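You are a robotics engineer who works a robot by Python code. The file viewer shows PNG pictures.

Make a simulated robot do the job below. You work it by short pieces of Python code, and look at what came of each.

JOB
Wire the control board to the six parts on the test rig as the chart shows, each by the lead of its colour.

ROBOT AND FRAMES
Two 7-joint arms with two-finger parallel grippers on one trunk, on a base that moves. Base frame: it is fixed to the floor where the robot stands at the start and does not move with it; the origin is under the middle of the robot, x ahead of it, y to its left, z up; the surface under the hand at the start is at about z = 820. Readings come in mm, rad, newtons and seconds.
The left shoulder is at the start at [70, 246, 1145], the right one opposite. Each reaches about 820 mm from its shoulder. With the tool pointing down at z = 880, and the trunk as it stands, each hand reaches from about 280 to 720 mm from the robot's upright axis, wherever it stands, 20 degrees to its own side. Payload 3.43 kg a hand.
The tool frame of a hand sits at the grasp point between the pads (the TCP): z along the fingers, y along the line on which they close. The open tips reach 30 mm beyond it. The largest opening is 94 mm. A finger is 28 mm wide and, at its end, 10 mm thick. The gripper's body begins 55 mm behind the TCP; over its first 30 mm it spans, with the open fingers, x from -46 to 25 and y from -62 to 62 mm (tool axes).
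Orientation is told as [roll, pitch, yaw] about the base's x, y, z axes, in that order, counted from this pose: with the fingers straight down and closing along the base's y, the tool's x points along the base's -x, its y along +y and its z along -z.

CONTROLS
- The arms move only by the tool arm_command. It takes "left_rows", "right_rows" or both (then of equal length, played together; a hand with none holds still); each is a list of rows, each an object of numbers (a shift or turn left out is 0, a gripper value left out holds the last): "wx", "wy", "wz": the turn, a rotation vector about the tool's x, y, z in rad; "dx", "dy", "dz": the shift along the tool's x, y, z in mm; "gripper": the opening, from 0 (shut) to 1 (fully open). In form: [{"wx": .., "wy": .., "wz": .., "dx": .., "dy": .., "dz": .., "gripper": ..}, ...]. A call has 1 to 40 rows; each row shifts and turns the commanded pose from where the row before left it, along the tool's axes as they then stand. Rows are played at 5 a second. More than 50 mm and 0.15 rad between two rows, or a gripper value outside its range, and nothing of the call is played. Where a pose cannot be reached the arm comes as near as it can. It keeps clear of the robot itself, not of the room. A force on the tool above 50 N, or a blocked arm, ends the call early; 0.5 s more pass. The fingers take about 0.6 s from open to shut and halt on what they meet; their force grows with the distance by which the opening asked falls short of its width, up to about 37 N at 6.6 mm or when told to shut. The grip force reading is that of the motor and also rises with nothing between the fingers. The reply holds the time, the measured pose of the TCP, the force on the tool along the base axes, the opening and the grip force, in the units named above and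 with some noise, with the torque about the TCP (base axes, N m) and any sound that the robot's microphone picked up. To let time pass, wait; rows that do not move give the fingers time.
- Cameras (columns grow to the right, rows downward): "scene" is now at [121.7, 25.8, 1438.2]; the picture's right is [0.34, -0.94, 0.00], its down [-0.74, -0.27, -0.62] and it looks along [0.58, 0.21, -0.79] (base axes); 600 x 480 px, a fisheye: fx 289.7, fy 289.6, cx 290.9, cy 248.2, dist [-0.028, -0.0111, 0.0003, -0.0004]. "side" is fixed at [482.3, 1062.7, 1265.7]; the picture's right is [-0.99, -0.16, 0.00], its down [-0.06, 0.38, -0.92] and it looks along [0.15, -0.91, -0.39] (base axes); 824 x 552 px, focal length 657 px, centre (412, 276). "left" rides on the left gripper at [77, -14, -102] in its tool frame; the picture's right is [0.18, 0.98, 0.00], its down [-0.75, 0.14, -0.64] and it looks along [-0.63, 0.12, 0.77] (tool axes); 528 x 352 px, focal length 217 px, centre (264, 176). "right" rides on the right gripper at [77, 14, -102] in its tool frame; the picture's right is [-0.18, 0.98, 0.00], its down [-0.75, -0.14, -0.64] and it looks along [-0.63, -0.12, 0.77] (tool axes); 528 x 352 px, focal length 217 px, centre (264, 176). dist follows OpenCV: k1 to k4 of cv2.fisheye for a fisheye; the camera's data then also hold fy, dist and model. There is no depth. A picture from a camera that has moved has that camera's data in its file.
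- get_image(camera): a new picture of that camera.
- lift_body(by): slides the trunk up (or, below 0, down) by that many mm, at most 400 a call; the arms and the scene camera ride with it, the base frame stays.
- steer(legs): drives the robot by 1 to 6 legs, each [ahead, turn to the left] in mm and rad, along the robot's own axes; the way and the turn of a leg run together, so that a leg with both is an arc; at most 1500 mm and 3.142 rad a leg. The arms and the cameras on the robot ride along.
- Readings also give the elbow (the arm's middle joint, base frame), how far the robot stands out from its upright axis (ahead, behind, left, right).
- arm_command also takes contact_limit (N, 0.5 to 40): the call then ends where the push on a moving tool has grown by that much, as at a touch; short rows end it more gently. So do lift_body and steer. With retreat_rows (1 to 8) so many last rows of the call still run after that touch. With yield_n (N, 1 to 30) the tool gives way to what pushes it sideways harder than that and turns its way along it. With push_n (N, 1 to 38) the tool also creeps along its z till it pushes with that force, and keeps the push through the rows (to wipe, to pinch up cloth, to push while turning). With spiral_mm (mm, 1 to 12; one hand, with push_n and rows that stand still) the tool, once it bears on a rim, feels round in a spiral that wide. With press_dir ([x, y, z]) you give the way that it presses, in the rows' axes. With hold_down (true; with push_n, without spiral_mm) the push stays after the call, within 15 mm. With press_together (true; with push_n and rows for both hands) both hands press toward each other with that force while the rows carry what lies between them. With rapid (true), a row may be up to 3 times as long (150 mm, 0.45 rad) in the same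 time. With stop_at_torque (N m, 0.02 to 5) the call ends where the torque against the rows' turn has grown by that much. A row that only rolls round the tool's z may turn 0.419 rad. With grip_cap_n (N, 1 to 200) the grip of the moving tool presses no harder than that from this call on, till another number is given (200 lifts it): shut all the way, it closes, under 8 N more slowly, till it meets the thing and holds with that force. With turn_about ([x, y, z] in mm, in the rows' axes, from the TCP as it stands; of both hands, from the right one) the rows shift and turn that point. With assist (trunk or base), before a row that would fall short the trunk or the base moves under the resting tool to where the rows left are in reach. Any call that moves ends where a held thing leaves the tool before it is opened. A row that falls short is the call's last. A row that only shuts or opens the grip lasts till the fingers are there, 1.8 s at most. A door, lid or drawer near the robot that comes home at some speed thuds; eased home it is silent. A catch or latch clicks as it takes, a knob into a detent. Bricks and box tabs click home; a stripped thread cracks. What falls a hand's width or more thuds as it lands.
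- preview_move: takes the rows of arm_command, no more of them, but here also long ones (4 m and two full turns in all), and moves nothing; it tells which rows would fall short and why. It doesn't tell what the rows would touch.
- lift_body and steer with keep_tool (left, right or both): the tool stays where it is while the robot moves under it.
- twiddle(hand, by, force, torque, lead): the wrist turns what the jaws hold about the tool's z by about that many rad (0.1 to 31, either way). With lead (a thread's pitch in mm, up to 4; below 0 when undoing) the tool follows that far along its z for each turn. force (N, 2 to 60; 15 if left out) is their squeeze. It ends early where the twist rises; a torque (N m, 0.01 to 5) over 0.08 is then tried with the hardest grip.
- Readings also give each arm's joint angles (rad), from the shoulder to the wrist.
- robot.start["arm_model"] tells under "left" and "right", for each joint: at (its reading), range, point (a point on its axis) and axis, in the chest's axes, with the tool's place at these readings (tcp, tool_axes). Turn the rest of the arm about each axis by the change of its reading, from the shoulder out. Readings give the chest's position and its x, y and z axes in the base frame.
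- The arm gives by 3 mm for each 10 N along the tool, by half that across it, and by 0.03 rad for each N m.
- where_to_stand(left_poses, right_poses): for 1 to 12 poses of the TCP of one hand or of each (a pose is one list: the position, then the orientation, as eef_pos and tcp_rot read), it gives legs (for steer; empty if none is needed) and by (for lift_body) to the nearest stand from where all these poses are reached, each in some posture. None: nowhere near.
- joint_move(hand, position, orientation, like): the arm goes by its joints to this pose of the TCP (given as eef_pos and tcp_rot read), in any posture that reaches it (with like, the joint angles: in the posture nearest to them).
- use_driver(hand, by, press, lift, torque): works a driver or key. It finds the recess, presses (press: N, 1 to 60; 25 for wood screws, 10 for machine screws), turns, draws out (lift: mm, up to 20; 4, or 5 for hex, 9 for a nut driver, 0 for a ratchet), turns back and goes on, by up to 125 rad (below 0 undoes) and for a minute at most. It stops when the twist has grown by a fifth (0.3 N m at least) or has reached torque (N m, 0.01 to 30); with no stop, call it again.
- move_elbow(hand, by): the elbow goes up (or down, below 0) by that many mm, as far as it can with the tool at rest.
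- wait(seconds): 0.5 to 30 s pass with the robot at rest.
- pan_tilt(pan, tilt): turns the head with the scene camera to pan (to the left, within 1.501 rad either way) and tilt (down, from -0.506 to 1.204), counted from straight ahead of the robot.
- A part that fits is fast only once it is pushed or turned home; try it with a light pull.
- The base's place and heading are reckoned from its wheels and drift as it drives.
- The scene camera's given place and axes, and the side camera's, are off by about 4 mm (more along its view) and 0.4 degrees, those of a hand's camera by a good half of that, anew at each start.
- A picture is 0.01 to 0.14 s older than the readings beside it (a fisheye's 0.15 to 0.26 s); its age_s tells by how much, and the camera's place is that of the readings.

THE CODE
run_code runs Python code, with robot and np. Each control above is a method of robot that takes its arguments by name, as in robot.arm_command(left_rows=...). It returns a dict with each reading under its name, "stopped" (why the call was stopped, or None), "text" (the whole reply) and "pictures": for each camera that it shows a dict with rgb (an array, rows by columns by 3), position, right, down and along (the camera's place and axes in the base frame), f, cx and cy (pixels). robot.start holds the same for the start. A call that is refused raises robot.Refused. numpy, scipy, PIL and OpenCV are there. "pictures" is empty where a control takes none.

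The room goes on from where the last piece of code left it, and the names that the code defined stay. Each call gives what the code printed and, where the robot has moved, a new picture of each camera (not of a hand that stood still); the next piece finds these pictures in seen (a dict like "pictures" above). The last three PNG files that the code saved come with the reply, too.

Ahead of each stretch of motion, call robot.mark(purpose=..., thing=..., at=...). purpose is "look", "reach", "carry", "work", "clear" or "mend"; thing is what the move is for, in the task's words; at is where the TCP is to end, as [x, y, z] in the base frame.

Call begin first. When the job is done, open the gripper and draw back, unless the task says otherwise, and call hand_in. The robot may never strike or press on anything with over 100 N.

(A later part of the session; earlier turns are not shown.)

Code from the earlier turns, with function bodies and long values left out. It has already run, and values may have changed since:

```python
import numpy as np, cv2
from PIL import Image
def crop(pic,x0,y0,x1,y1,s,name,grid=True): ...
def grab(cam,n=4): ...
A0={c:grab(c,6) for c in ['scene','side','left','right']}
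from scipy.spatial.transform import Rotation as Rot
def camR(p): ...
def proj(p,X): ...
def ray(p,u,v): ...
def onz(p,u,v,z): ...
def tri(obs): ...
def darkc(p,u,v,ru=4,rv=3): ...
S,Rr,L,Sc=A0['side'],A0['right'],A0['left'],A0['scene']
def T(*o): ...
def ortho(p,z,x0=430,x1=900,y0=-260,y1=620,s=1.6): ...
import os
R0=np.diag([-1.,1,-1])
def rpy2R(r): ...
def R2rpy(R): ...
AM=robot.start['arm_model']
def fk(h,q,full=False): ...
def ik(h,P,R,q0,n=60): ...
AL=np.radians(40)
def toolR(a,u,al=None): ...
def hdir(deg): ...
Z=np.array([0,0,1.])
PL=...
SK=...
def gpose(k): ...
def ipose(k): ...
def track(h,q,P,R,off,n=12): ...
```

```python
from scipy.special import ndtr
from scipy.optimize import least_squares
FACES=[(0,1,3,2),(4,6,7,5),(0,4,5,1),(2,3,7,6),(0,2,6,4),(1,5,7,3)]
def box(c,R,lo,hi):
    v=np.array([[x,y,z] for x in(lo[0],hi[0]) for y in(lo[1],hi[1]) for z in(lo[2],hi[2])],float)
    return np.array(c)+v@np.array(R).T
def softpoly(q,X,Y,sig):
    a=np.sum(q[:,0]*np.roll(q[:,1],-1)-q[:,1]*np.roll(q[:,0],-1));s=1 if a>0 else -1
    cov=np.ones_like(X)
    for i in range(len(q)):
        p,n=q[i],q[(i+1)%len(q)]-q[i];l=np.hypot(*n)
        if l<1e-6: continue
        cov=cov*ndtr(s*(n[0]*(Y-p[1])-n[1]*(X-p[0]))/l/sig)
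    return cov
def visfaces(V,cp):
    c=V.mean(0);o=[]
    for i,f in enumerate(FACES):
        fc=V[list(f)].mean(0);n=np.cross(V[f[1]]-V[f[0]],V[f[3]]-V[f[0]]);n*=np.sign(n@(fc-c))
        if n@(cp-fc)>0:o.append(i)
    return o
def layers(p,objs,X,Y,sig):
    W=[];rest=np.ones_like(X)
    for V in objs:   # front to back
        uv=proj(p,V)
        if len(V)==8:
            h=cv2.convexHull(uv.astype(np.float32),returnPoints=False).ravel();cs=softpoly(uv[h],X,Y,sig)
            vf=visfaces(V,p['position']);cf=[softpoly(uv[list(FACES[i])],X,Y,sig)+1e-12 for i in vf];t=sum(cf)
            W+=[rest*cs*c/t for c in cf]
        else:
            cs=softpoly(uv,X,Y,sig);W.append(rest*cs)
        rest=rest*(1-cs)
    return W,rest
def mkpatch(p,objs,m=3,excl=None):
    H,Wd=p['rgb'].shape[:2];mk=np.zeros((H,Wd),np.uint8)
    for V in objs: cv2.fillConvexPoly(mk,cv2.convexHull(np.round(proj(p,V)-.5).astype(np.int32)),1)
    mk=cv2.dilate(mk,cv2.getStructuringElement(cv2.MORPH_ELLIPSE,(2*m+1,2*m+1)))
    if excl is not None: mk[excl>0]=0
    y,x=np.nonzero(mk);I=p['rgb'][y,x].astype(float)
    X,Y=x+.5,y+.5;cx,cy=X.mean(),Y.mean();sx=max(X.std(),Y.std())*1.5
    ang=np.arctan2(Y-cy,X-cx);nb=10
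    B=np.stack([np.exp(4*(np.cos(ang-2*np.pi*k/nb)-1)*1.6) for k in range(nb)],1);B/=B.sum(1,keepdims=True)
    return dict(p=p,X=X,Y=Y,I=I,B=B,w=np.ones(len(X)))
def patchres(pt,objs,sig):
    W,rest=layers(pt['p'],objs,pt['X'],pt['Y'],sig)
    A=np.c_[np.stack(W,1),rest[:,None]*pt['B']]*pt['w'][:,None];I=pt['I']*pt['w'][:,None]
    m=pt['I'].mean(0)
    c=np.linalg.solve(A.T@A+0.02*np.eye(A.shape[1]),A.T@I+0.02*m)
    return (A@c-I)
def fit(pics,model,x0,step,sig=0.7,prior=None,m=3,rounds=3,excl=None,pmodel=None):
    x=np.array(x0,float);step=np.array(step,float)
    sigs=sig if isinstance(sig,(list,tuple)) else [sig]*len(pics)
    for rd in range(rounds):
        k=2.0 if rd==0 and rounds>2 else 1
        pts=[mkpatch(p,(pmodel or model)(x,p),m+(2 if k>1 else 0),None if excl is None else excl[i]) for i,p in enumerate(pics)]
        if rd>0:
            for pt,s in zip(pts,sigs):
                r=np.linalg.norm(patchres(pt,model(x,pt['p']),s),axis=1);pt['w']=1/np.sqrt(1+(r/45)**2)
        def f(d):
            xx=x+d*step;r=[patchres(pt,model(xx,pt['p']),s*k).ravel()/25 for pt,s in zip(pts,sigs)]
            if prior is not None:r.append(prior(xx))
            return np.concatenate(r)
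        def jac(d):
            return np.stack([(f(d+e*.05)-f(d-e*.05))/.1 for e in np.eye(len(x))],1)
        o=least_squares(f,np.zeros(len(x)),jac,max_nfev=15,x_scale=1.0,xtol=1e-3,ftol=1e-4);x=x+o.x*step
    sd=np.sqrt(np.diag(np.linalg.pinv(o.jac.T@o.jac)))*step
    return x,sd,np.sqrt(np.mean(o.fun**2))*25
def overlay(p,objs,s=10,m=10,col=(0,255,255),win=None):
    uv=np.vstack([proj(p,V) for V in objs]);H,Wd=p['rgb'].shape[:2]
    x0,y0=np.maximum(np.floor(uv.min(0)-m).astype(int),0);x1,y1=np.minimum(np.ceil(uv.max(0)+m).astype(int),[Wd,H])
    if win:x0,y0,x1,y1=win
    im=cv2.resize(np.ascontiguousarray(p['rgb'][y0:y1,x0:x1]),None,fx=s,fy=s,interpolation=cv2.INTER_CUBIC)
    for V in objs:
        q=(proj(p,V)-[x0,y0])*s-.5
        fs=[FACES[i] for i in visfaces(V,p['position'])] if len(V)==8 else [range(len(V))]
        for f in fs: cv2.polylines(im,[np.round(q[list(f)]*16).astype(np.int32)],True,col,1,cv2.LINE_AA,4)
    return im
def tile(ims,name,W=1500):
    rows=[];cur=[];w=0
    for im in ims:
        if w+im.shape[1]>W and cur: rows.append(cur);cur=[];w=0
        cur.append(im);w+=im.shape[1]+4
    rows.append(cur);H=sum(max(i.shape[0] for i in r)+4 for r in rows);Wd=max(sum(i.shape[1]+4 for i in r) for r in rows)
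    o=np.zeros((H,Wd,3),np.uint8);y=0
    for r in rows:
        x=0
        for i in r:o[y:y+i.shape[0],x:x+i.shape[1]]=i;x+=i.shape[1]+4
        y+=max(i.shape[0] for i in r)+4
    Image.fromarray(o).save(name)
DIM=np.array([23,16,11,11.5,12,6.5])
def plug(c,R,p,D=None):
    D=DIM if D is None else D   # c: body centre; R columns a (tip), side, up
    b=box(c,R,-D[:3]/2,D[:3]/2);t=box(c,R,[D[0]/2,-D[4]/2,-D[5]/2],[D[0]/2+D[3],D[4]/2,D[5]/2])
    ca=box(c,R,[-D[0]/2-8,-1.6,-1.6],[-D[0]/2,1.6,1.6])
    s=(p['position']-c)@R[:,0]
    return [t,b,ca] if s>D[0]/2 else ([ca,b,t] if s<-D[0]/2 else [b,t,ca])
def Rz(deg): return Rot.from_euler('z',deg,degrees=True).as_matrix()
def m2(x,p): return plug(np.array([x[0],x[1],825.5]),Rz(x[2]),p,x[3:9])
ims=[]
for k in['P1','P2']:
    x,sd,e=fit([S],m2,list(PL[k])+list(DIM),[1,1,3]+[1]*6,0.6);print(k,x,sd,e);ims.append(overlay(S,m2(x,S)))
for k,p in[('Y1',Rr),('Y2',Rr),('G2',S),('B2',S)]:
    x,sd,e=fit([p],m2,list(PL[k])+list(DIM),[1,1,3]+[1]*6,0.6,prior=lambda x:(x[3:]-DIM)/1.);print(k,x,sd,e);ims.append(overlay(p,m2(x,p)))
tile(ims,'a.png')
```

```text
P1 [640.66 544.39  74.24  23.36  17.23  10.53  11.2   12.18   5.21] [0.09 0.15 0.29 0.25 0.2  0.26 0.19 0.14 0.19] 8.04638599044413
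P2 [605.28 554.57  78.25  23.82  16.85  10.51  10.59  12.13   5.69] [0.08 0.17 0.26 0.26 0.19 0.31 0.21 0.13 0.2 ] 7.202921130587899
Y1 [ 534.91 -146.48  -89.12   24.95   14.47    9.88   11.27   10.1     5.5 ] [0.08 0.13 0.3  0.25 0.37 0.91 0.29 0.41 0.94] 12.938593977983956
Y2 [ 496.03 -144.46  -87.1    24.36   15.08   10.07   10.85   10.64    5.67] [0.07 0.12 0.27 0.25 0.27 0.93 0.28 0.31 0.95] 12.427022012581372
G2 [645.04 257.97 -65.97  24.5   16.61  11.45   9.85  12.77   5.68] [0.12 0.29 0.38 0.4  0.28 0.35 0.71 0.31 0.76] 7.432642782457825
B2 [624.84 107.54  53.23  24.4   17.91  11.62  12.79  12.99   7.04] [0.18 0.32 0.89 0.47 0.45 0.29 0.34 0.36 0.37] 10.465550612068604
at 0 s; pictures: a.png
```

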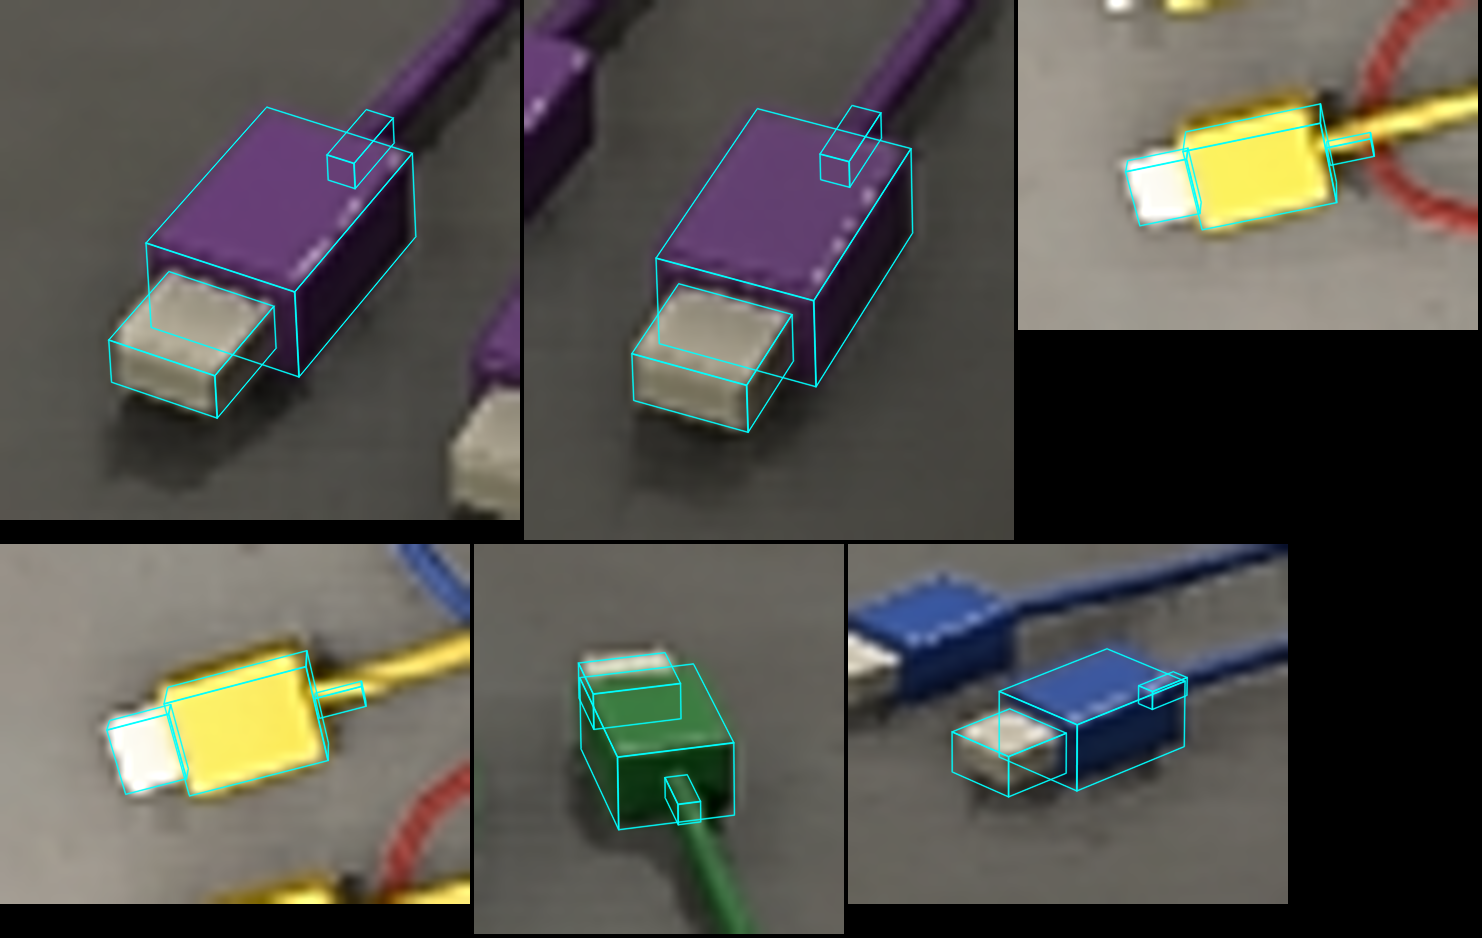

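```python
DIM=np.array([24,17,11,11,12,5.5])
def m3(x,p): return plug(np.array([x[0],x[1],825.5]),Rz(x[2]),p)
ims=[]
for k in PL:
    o=[]
    for nm,p in[('side',S),('left',L),('right',Rr),('scene',Sc)]:
        uv=proj(p,[PL[k][0],PL[k][1],825])[0]
        if not(12<uv[0]<p['rgb'].shape[1]-12 and 10<uv[1]<p['rgb'].shape[0]-10):continue
        x,sd,e=fit([p],m3,PL[k],[1,1,3],0.9 if nm=='scene' else 0.6);o.append(nm+str(np.round(x,1)))
    print(k,*o)
print([robot.get_image(camera='left')['pictures']['left']['position'] for i in range(3)])
from scipy.interpolate import CubicSpline,PchipInterpolator
from scipy.spatial.transform import RotationSpline
last=dict(robot.start)
def cur(h='left'): return np.array(last[h+'_eef_pos'],float),rpy2R(last[h+'_tcp_rot'])
def samples(way,v=42,w=0.135,ease=True,n=None):
    Ps=np.array([a for a,b in way]);Rs=Rot.from_matrix(np.array([b for a,b in way]))
    d=[max(np.linalg.norm(Ps[i+1]-Ps[i])/v,(Rs[i].inv()*Rs[i+1]).magnitude()/w,1e-3) for i in range(len(way)-1)]
    t=np.r_[0,np.cumsum(d)];fp=PchipInterpolator(t,Ps);
    rv=[np.zeros(3)]
    Rm=Rs[len(way)//2] if len(way)>2 else Rs[0]
    fr=PchipInterpolator(t,(Rm.inv()*Rs).as_rotvec())
    tt=np.linspace(0,t[-1],600);pp=fp(tt);rr=Rm*Rot.from_rotvec(fr(tt))
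    ds=np.maximum(np.linalg.norm(np.diff(pp,axis=0),axis=1)/v,(rr[:-1].inv()*rr[1:]).magnitude()/w)+1e-9;s=np.r_[0,np.cumsum(ds)]
    e0,e1=(ease,ease) if isinstance(ease,bool) else ease
    N=1
    while True:
        k=np.arange(N)+.5;sp=np.ones(N)
        if e0:sp=np.minimum(sp,(k+.3)/2.3)
        if e1:sp=np.minimum(sp,(N-k+.3)/2.3)
        if sp.sum()>=s[-1] and (n is None or N>=n):break
        N+=1
    u=np.cumsum(sp)/sp.sum()*s[-1];ti=np.interp(u,s,tt)
    return [(fp(a),(Rm*Rot.from_rotvec(fr(a))).as_matrix()) for a in ti]
def torows(start,smp,grip=None):
    P,R=start;rows=[]
    for i,(p,r) in enumerate(smp):
        d=R.T@(p-P);w=Rot.from_matrix(R.T@r).as_rotvec();row=dict(zip(['dx','dy','dz','wx','wy','wz'],map(float,np.r_[d,w])))
        if grip is not None:
            g=grip(i,len(smp)) if callable(grip) else grip
            if g is not None: row['gripper']=float(g)
        rows.append(row);P,R=p,r
    return rows
def plan(way,h='left',grip=None,**k):
    c=cur(h);return torows(c,samples([c]+list(way),**k),grip)
def show(r,h='left'):
    print('t',r['time_s'],'stop',r['stopped'],'pos',r[h+'_eef_pos'],'rot',r[h+'_tcp_rot'],'F',r[h+'_wrist_force'],'T',r[h+'_torque'],'gap',r[h+'_finger_gap'],r[h+'_finger_force'],'q',r[h+'_joint angles'])
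    ex=[l for l in r['text'].split('\n') if not l.startswith(('left_','right_','time_s','trunk travel','robot x','stands out','chest ','head pan'))]
    if ex:print('  |',ex)
def do(rows,**k):
    global last
    r=robot.arm_command(left_rows=rows,**k);last=r;show(r);return r
# reach margins for a few stands
def best(h,P,R,off,N=14):
    rg=np.array(AM[h]['range']);rs=np.random.RandomState(0);b=(-1,None)
    for i in range(N):
        q0=np.array([rs.uniform(1,2.6),rs.uniform(0,1.3),rs.uniform(0,1.3),1.6,rs.uniform(-2.5,1),-rs.uniform(.5,2),rs.uniform(-1,2.8)])
        q,e1,e2=ik(h,P-off,R,q0,40);mg=np.minimum(q-rg[:,0],rg[:,1]-q).min()
        if e1<1 and e2<.01 and q[5]<0 and mg>b[0]:b=(round(mg,2),q)
    return b
for bx in(170,):
    off=np.array([bx,0,1145.])
    for k in['DISPLAY','HEATER','PUMP']:print(bx,k,*best('left',*ipose(k),off))
    for k in['P1','P2','B1','R1','R2','O1','Y2']:print(bx,k,*best('left',*gpose(k),off))
```

```text
P1 side[640.5 544.3  74.2] left[640.  543.6  74.6] scene[636.  533.8  74.7]
P2 side[605.3 554.4  78.3] left[604.7 553.6  78. ] scene[606.  562.6  75.3]
G1 side[677.9 275.4 -68.2] left[675.6 275.9 -67.9] right[678.8 272.9 -69. ] scene[673.9 273.4 -51.1]
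G2 side[645.  258.  -65.9] left[642.8 258.5 -65.1] right[646.4 255.5 -65.8] scene[641.2 254.6 -71.1]
B1 side[655.1  81.8  48.7] left[652.8  84.9  52.6] right[655.8  82.3  52.8] scene[651.2  82.2  50.6]
B2 side[624.6 106.9  49.6] left[621.8 110.5  48.8] right[624.8 107.9  46.7] scene[620.4 107.4  47.5]
O1 side[ 653.2 -126.2  -64.1] left[ 649.4 -120.3  -66.2] right[ 652.3 -121.   -64. ] scene[ 649.1 -121.9  -64.3]
O2 side[ 621.2 -144.9  -70.5] left[ 617.3 -138.2  -72. ] right[ 620.3 -138.7  -71. ] scene[ 617.3 -139.8  -72.2]
Y1 side[ 533.  -142.4  -96.6] right[ 533.9 -146.6  -91.8] scene[ 532.3 -148.6  -81.3]
Y2 side[ 492.6 -134.9  -95.4] right[ 495.  -144.3  -88.7] scene[ 491.  -145.9  -88.4]
R1 side[520.5 153.7 101.7] left[518.  156.5 100.4] right[524.3 153.8 105.8] scene[520.9 154.2 114. ]
R2 side[499.2 158.3  86.7] left[497.7 160.6  89.6] right[502.7 157.8  91.3] scene[497.9 158.1  91.1]
[array([ 441.4,  303.4, 1290.5]), array([ 441.4,  303.4, 1290.5]), array([ 441.4,  303.4, 1290.5])]
170 DISPLAY 0.14 [ 1.35 -0.26  1.45  1.14 -1.98 -1.58  1.97]
170 HEATER 0.45 [ 1.34  0.05  1.47  1.49 -2.01 -1.63  2.01]
170 PUMP 1.05 [ 1.5   1.43  1.32  1.46 -1.35 -0.64  0.11]
170 P1 0.67 [ 1.83  1.25  0.76  1.84 -1.91 -1.75 -0.39]
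170 P2 0.57 [ 1.88  1.38  0.72  1.95 -1.97 -1.8  -0.38]
170 B1 0.56 [ 1.51  0.18  1.13  1.76 -1.44 -2.31  0.16]
170 R1 0.57 [ 1.7   0.17  0.95  1.79 -0.56 -2.29  1.02]
170 R2 0.56 [ 1.72  0.16  0.93  1.95 -0.67 -2.27  1.  ]
170 O1 0.56 [ 1.54  0.34  1.12  1.75 -2.3  -0.4  -2.18]
170 Y2 0.42 [ 1.55  0.32  1.06  2.05 -2.44 -0.4  -2.18]
at 0 s; pictures: none, as the robot has not moved
```

```python
robot.mark(purpose='reach',thing='blue lead, far plug',at=[698,319,1189])
r=robot.steer(legs=[[178,0]]);last=r;print(r['text'])
```

```text
time_s: 1.6
left_eef_pos: [690.9, 322.0, 1191.8]
left_tcp_rot: [0.004, -0.005, 0.004]
left_wrist_force: [-0.2, 0.8, -0.7]
left_torque: [0.0, -0.02, -0.03]
left_finger_gap: 93.9
left_finger_force: 0.1
left_joint angles: [2.758, 0.553, 0.405, 1.429, -0.051, -1.855, 0.85]
left_elbow: [367.8, 391.5, 1368.7]
right_eef_pos: [648.1, -118.6, 1118.4]
right_tcp_rot: [0.0, -0.002, 0.004]
right_wrist_force: [-0.5, -0.1, 0.1]
right_torque: [-0.02, -0.06, 0.0]
right_finger_gap: 94.3
right_finger_force: 0.2
right_joint angles: [2.515, 0.483, 0.881, 1.724, 1.864, 1.648, -2.772]
right_elbow: [420.2, -357.2, 1349.2]
trunk travel left (down, up): [-725.0, 115.0]
robot x, y, heading: [174.6, 2.5, 0.008]
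stands out: [575.0, 272.0, 462.0, 438.0]
chest position: [173.5, 1.7, 1145.9]
chest axes: [[1.0, 0.0036, 0.0031], [-0.0036, 1.0, 0.0], [-0.0031, 0.0, 1.0]]
head pan, tilt: [0.346, 0.906]
at 2 s; pictures: scene, right, left, side
```

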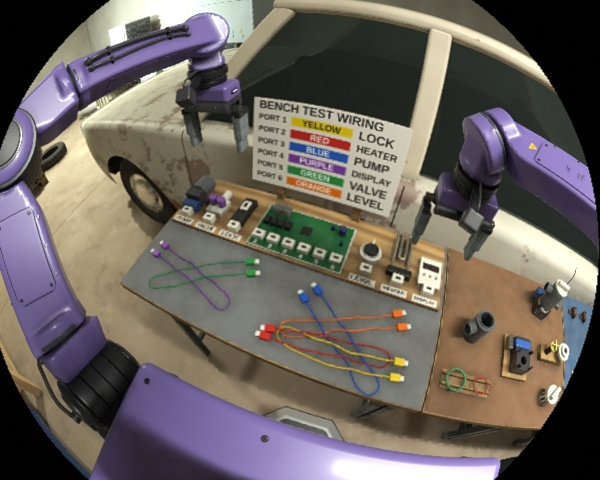

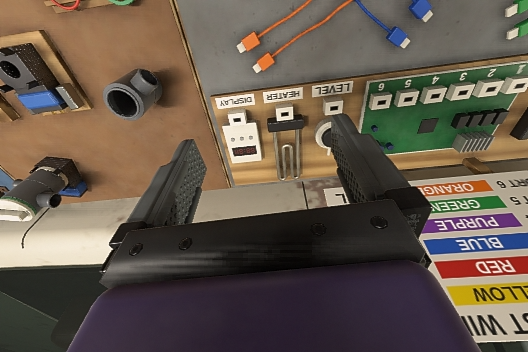

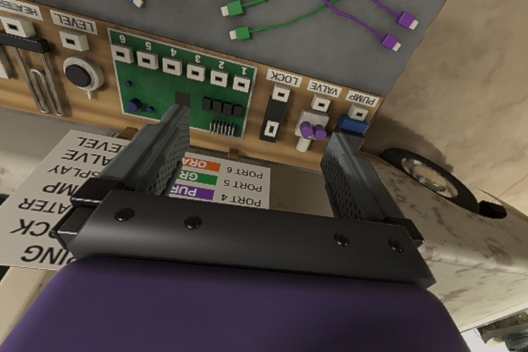

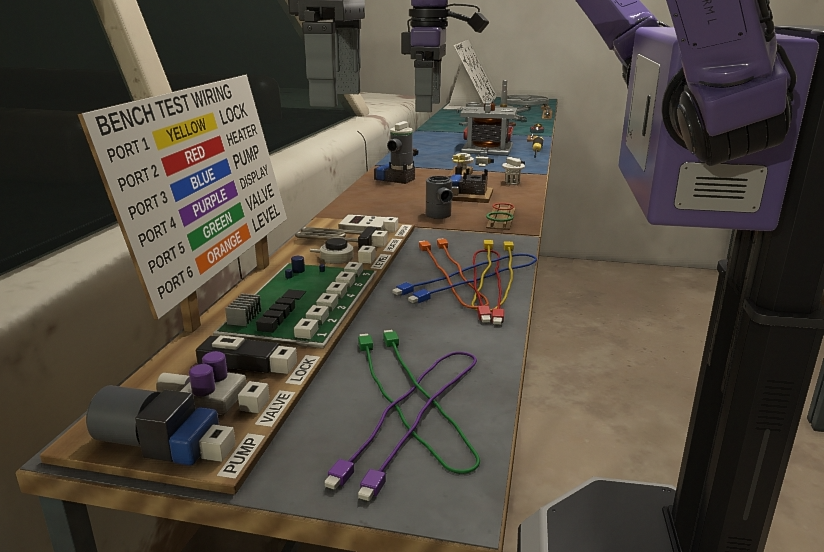

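```python
A1={c:grab(c,5) for c in ['scene','side','left','right']}
for c in A1: print(c,A1[c]['position'],A1[c]['along'],seen[c]['position'])
SD=np.array([23.5,30,8.6,14.2])
def sock(x,p,D=None,H=12):
    D=SD if D is None else D
    c=np.array(x[:3]);R=Rz(x[3])
    hole=c+np.array([[-1,-1,0],[1,-1,0],[1,1,0],[-1,1,0]])*[D[2]/2,D[3]/2,0]@R.T
    return [hole,box(c,R,[-D[0]/2,-D[1]/2,-H],[D[0]/2,D[1]/2,0])]
def inview(p,X,m=10):
    uv=proj(p,X)[0];return (np.array(X)-p['position'])@p['along']>0 and m<uv[0]<p['rgb'].shape[1]-m and m<uv[1]<p['rgb'].shape[0]-m
OBS=[]
ims=[]
skip={('A0','left'):['PUMP','4','5','6','DISPLAY'],('A0','right'):['5','6','LEVEL','VALVE','PUMP'],('A1','left'):['DISPLAY','HEATER'],('A1','right'):['LOCK','VALVE','PUMP','1']}
for nm,A in(('A0',A0),('A1',A1)):
    for c in['left','right','side']:
        if nm=='A1' and c=='side':continue
        for k in SK:
            if k in skip.get((nm,c),[]) or not inview(A[c],[*SK[k],852]):continue
            m=lambda x,p:sock([x[0],x[1],852,-3.5],p)
            x,sd,e=fit([A[c]],m,SK[k],[1,1],0.6,m=1);OBS.append((nm,c,k,proj(A[c],[*x,852])[0],x))
            if nm=='A1':ims.append(overlay(A[c],m(x,A[c]),6,4))
for k in SK: print(k,*[f'{n}{c[0]}{np.round(x,1)}' for n,c,kk,uv,x in OBS if kk==k])
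tile(ims,'a.png')
```

```text
scene [ 294.2   27.2 1438.7] [ 0.58  0.21 -0.78] [ 294.2   27.2 1438.7]
side [ 482.3 1062.7 1265.7] [ 0.15 -0.91 -0.39] [ 482.3 1062.7 1265.7]
left [ 613.3  306.6 1291.9] [ 0.63  0.12 -0.76] [ 613.3  306.6 1291.9]
right [ 571.  -105.2 1219.7] [ 0.63 -0.12 -0.76] [ 571.  -105.2 1219.7]
PUMP A0s[773.9 538.9] A1l[770.2 545. ]
VALVE A0l[768.6 454. ] A0s[769.5 451.4] A1l[772.4 449.2]
LOCK A0l[763.4 366.6] A0r[766.  363.6] A0s[765.  363.3] A1l[767.8 362.9]
1 A0l[758.5 284.7] A0r[761.  283.1] A0s[760.8 281.5] A1l[756.5 288.8]
2 A0l[755.8 240.9] A0r[758.5 239.6] A0s[758.4 236.6] A1l[754.2 244.5] A1r[759.4 243.5]
3 A0l[753.4 196.7] A0r[755.9 195.7] A0s[756.1 191.8] A1l[751.8 200.4] A1r[757.1 199.9]
4 A0r[753.  152.3] A0s[753.8 147.2] A1l[749.4 156.4] A1r[754.8 156.2]
5 A0s[751.5 102.5] A1l[747.  112.3] A1r[752.3 112.5]
6 A0s[749.1  58.1] A1l[744.7  68.7] A1r[750.   68.6]
LEVEL A0l[740.8 -16.3] A0s[745.2 -24.7] A1l[740.3 -12.4] A1r[745.6 -11.9]
HEATER A0l[ 735.6 -103.3] A0r[ 738.2 -101.9] A0s[ 740.3 -113.2] A1r[ 732.5 -105.6]
DISPLAY A0r[ 732.8 -188.6] A0s[ 728.2 -197.5] A1r[ 728.3 -185.7]
at 2 s; pictures: a.png
```

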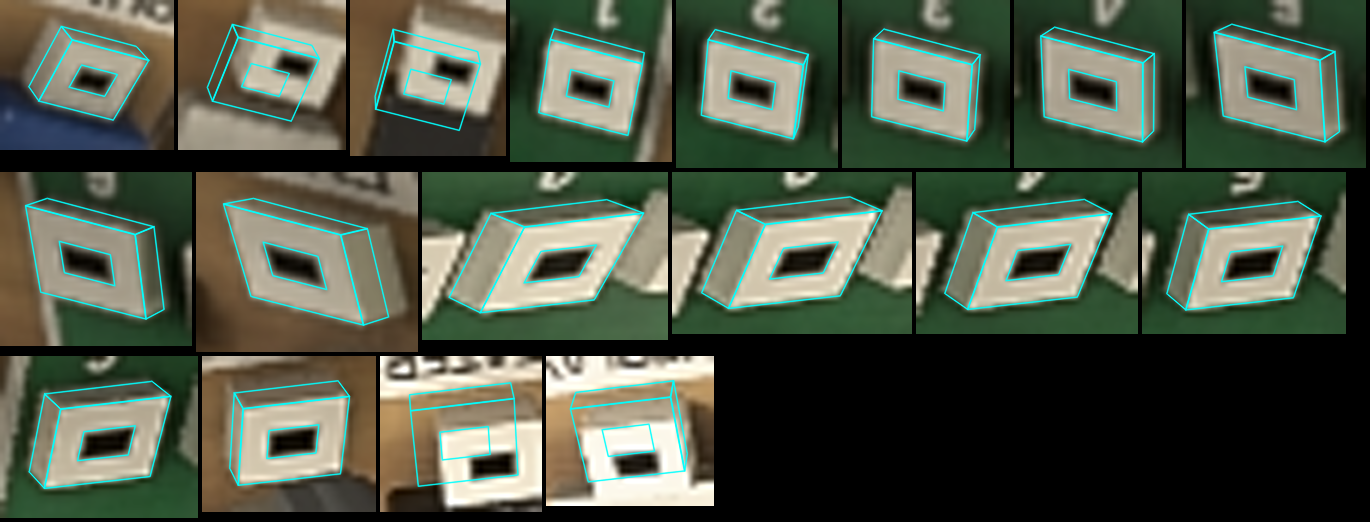

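```python
for k,c in[('B1','right'),('B2','right'),('O1','right'),('O2','right'),('B1','scene'),('G1','left'),('P1','left')]:
    x,sd,e=fit([A1[c]],m3,np.array(PL[k])+[-1,4,0],[1,1,3],0.7);print(k,c,x,e)
ZT=820.0
def grasp_pose(c,Rp,back=3.0,h=1.5,al=None):
    # finger's low corner: 'back' behind the body centre, h above the plug's underside
    a,u=Rp[:,0],Rp[:,2];R=toolR(a,u,al);k=np.array(c)-back*a+(h-5.5)*u
    return k-R@np.array([-14,0,30]),R
G=grasp_pose([654.5,86.5,825.5],Rz(52))
pre=(G[0]+[0,0,40],G[1])
c0=cur();Rm=(Rot.from_matrix(c0[1])*Rot.from_rotvec(0.7*Rot.from_matrix(c0[1].T@G[1]).as_rotvec())).as_matrix()
rowsL=plan([(np.array([640,150,1010.]),Rm),pre],grip=lambda i,n:1-(1-27/94)*min(1,(i+1)/(n*.7)))
cr=cur('right');sm=samples([cr,(np.array([545,-420,1120.]),cr[1])],v=30)
rowsR=torows(cr,sm);rowsR+=[{'dx':0.}]*(len(rowsL)-len(rowsR))
print(len(rowsL),len(sm),G[0],R2rpy(G[1]))
r=robot.preview_move(left_rows=rowsL,right_rows=rowsR);print(r.keys(),r['text'])
```

```text
B1 right [658.37  86.17  51.98] 8.070312045466766
B2 right [626.98 111.75  45.28] 7.355241473552304
O1 right [ 655.45 -117.77  -65.45] 10.032644479823666
O2 right [ 623.77 -135.39  -70.54] 9.962013875204653
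B1 scene [648.19  85.81  51.6 ] 4.5519787554949795
G1 left [675.3  279.51 -71.43] 7.789835976055416
P1 left [637.31 546.24  75.1 ] 5.81877000551873
19 13 [644.04  73.12 851.51] [ 0.    0.87 -2.23]
dict_keys(['stopped', 'text', 'right hand would fall short', 'pictures']) right hand would fall short: row 7, 8, 9, 10, 11, 12, 13 (row 7: joint 7 at its end (1 is at the shoulder); short by 11.0 mm and 0.0 rad; another posture of the arm reaches the last pose; with assist the robot looks for a place from which the rows are in reach)
at 2 s; pictures: scene, side
```

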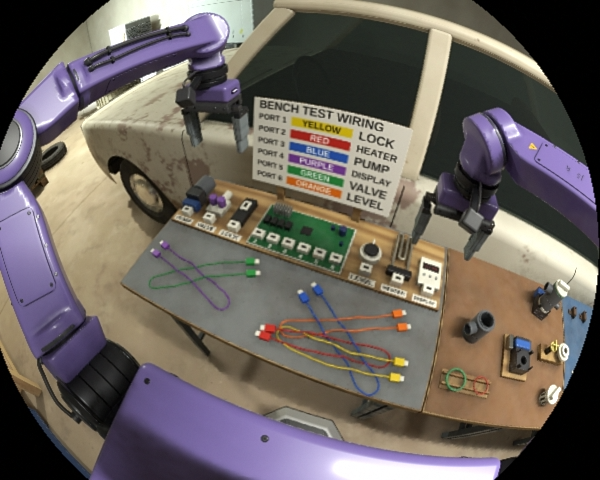

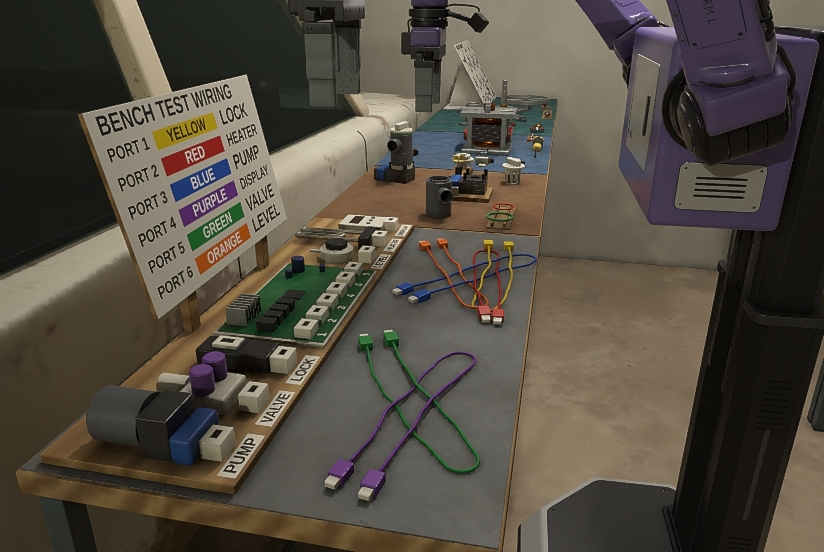

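```python
def pv(rows,**k):
    r=robot.preview_move(left_rows=rows,**k);return r['text']
sm=samples([cr,(np.array([545,-420,1120.]),rpy2R([0,0,-0.7]))],v=30)
rowsR=torows(cr,sm);rowsR+=[{'dx':0.}]*(len(rowsL)-len(rowsR))
t=pv(rowsL,right_rows=rowsR);print(t)
if 'fall short: row' not in t:
    robot.mark(purpose='reach',thing='blue lead, far plug',at=[float(v) for v in pre[0]])
    r=do(rowsL,right_rows=rowsR);show(r,'right');print(pre[0],R2rpy(pre[1]),r['chest position'],r['left_elbow'])
```

```text
right hand would fall short: row 12, 13 (row 12: joint 1, 7 at its end (1 is at the shoulder); short by 8.0 mm and 0.017 rad; another posture of the arm reaches the last pose; with assist the robot looks for a place from which the rows are in reach)
at 2 s; pictures: scene, side
```

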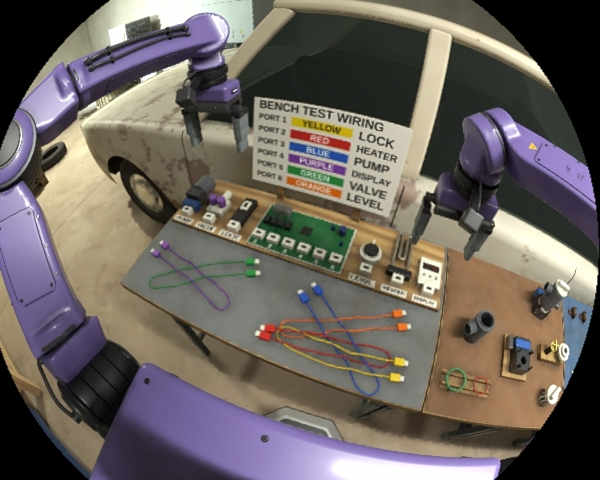

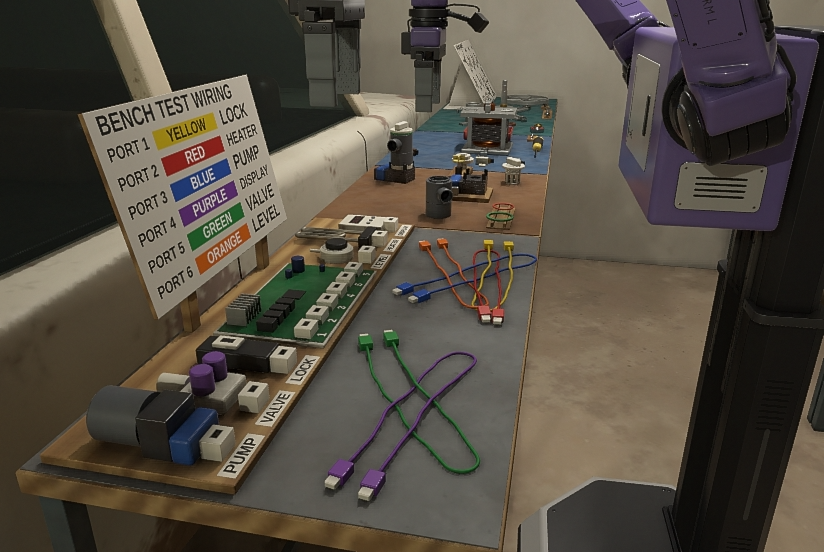

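```python
sm=samples([cr,(np.array([575,-430,1085.]),rpy2R([0,0,-1.1]))],v=30)
rowsR=torows(cr,sm);rowsR+=[{'dx':0.}]*(len(rowsL)-len(rowsR))
t=pv(rowsL,right_rows=rowsR);print(t)
if 'fall short: row' not in t:
    robot.mark(purpose='reach',thing='blue lead, far plug',at=[float(v) for v in pre[0]])
    r=do(rowsL,right_rows=rowsR);show(r,'right');print(pre[0],R2rpy(pre[1]),r['chest position'],r['left_elbow'])
```

```text
every row is in reach
t 6.2 stop None pos [644.9, 71.2, 889.9] rot [-0.006, 0.869, -2.236] F [0.7, -0.2, 0.8] T [-0.02, 0.07, 0.02] gap 27.0 0.0 q [2.035, -0.15, 0.782, 1.754, -1.094, -1.751, 0.065]
  | ["left joints allow a turn about the tool's z of: [3.316, -1.396]", "right joints allow a turn about the tool's z of: [5.411, -0.349]"]
t 6.2 stop None pos [576.2, -429.0, 1083.0] rot [-0.002, -0.001, -1.098] F [-0.6, 0.2, 0.3] T [0.0, 0.03, 0.0] gap 94.3 0.1 q [2.779, 1.552, 0.723, 1.963, 0.796, 2.435, -2.545]
  | ["left joints allow a turn about the tool's z of: [3.316, -1.396]", "right joints allow a turn about the tool's z of: [5.411, -0.349]"]
[644.04  73.12 891.51] [ 0.    0.87 -2.23] [176.2, 1.3, 1147.2] [507.6, 183.2, 1254.4]
at 6 s; pictures: scene, right, left, side
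```

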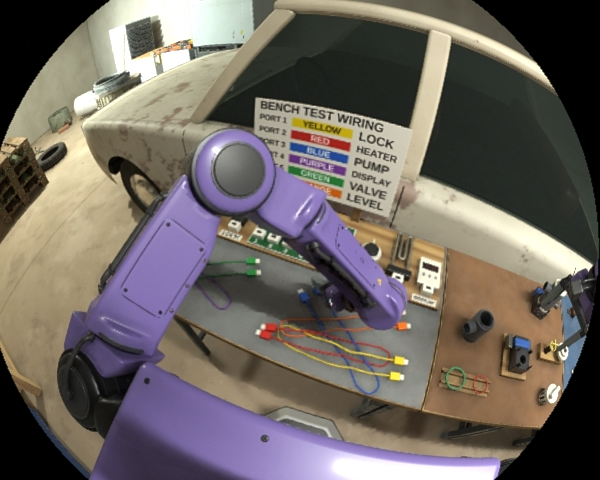

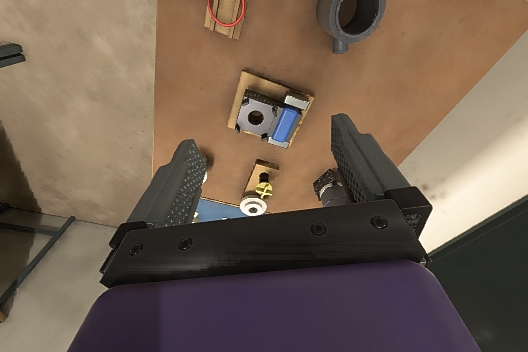

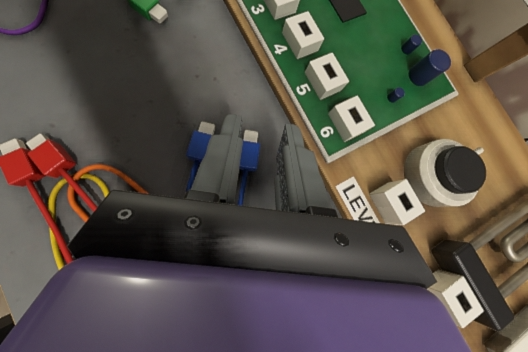

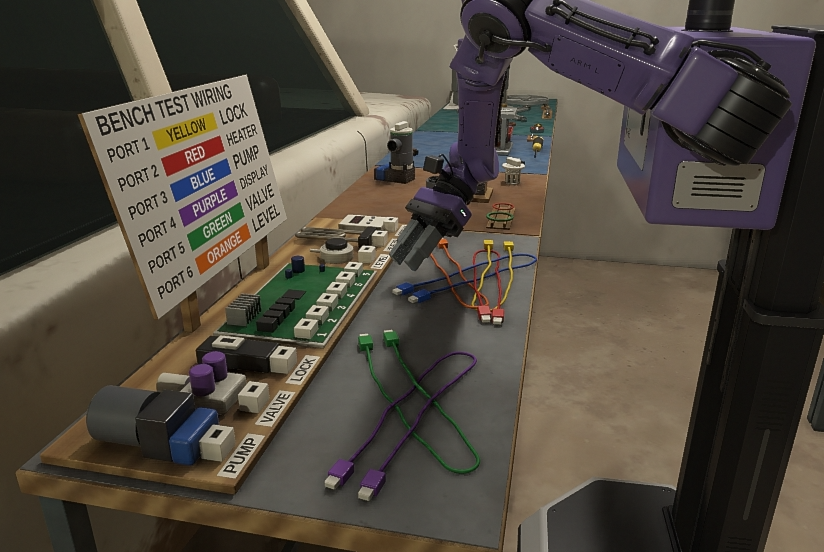

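```python
def snap(n=3,cams=('left','side')):
    o={c:grab(c,n) for c in cams};o['P'],o['R']=cur();o['gap']=last['left_finger_gap'];return o
B=snap(4,('left','side','scene'));HIST={'preB1':B}
p=B['left'];P,R=cur()
print('cam in tool',R.T@(p['position']-P),camR(p)@R)
for A,rr in((A0,robot.start),):
    P_,R_=np.array(rr['left_eef_pos']),rpy2R(rr['left_tcp_rot']);print(R_.T@(A['left']['position']-P_),camR(A['left'])@R_)
def fingers(P,R,gap,z0=0,th=10): return [box(P,R,[-14,-gap/2-th,z0],[14,-gap/2,30]),box(P,R,[-14,gap/2,z0],[14,gap/2+th,30])]
ob=fingers(P,R,27)+plug(np.array([654.5,86.5,825.5]),Rz(52),p)
tile([overlay(p,ob,7,win=(175,100,345,225))],'a.png')
crop(p,175,100,345,225,7,'b.png')
tile([overlay(B['side'],fingers(P,R,27),9,win=(380,200,480,310))],'c.png')
```

```text
cam in tool [  76.23  -13.62 -101.2 ] [[ 0.18  0.98  0.  ]
 [-0.75  0.14 -0.64]
 [-0.63  0.12  0.77]]
[  77.    -15.8  -101.64] [[ 0.18  0.98  0.  ]
 [-0.75  0.14 -0.64]
 [-0.63  0.12  0.77]]
at 6 s; pictures: a.png, b.png, c.png
```

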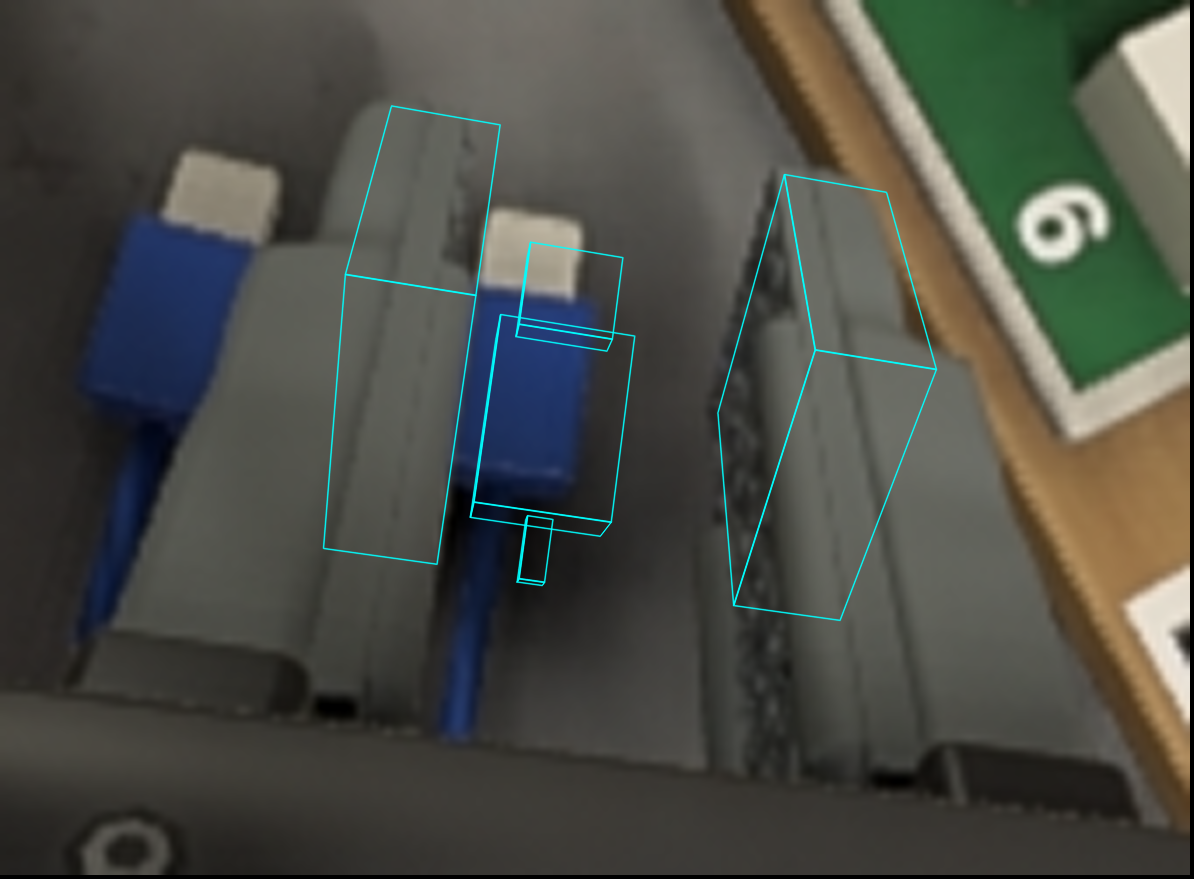

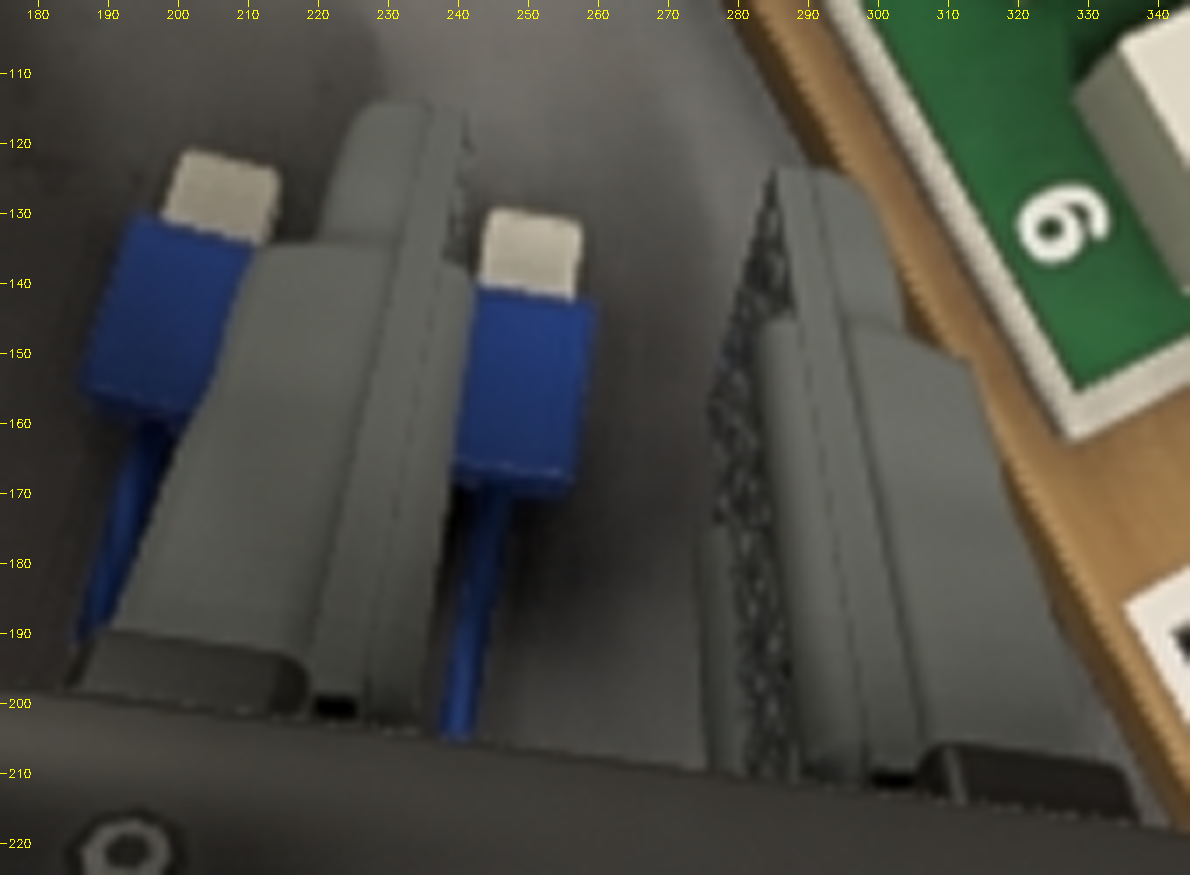

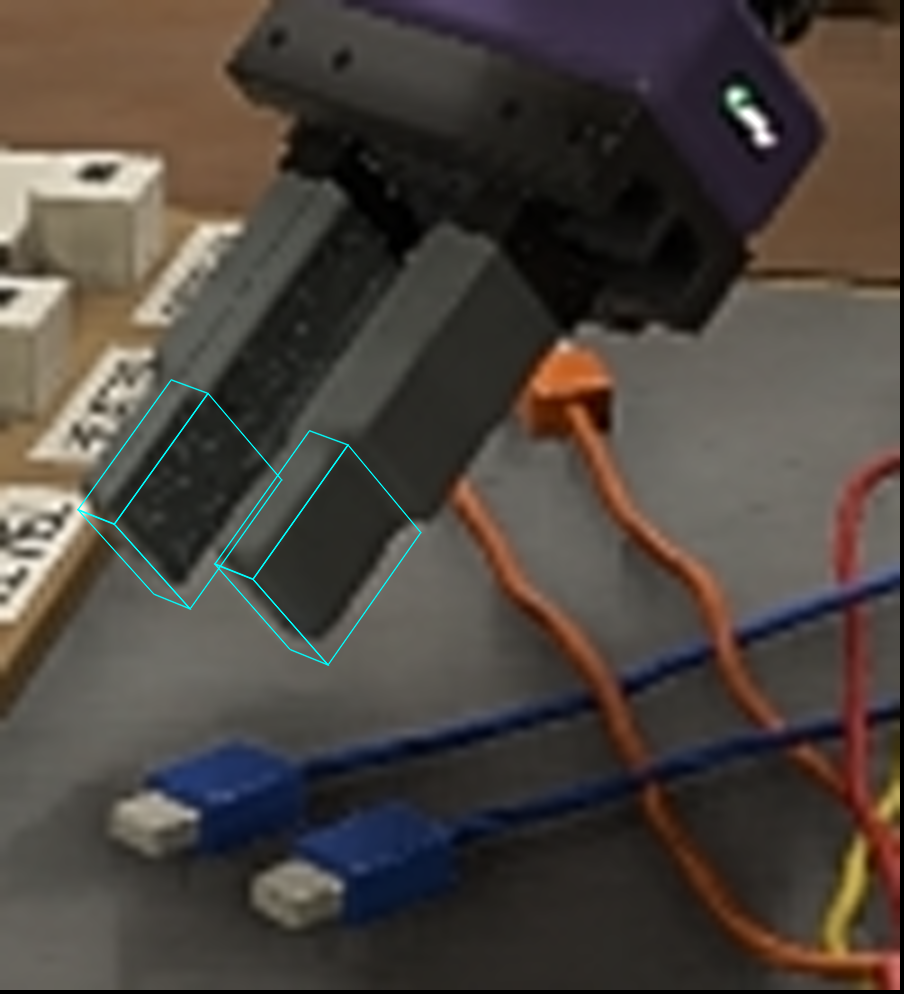

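```python
crop(p,265,0,385,150,8,'a.png')
SK={k:(v[0]-1,v[1]+4.5) for k,v in SK.items()}
ims=[]
for k in['4','5','6','LEVEL']:
    m=lambda x,p:sock([x[0],x[1],852,x[2]],p,x[3:7],H=12)
    x,sd,e=fit([p],m,list(SK[k])+[-3.5]+list(SD),[1,1,2,1,1,1,1],0.6,m=2);print(k,x,sd,e);ims.append(overlay(p,m(x,p),8,4))
tile(ims,'b.png')
crop(A0['left'],50,90,440,290,4,'c.png')
```

```text
4 [749.3  159.62  -3.5   24.54  37.64   6.16  22.04] [0.02 0.02 0.11 0.05 0.05 0.11 0.14] 14.792951712021704
5 [747.51 118.98  -3.38  24.39  30.51   7.19  13.51] [0.02 0.02 0.13 0.05 0.06 0.07 0.07] 8.729226164546432
6 [745.17  74.47  -3.62  24.44  30.49   7.34  13.57] [0.02 0.02 0.1  0.05 0.04 0.06 0.06] 7.92962228665752
LEVEL [740.98  -7.8   -2.64  24.29  30.3    7.16  13.62] [0.02 0.02 0.13 0.06 0.05 0.05 0.05] 7.898202911988964
at 6 s; pictures: a.png, b.png, c.png
```

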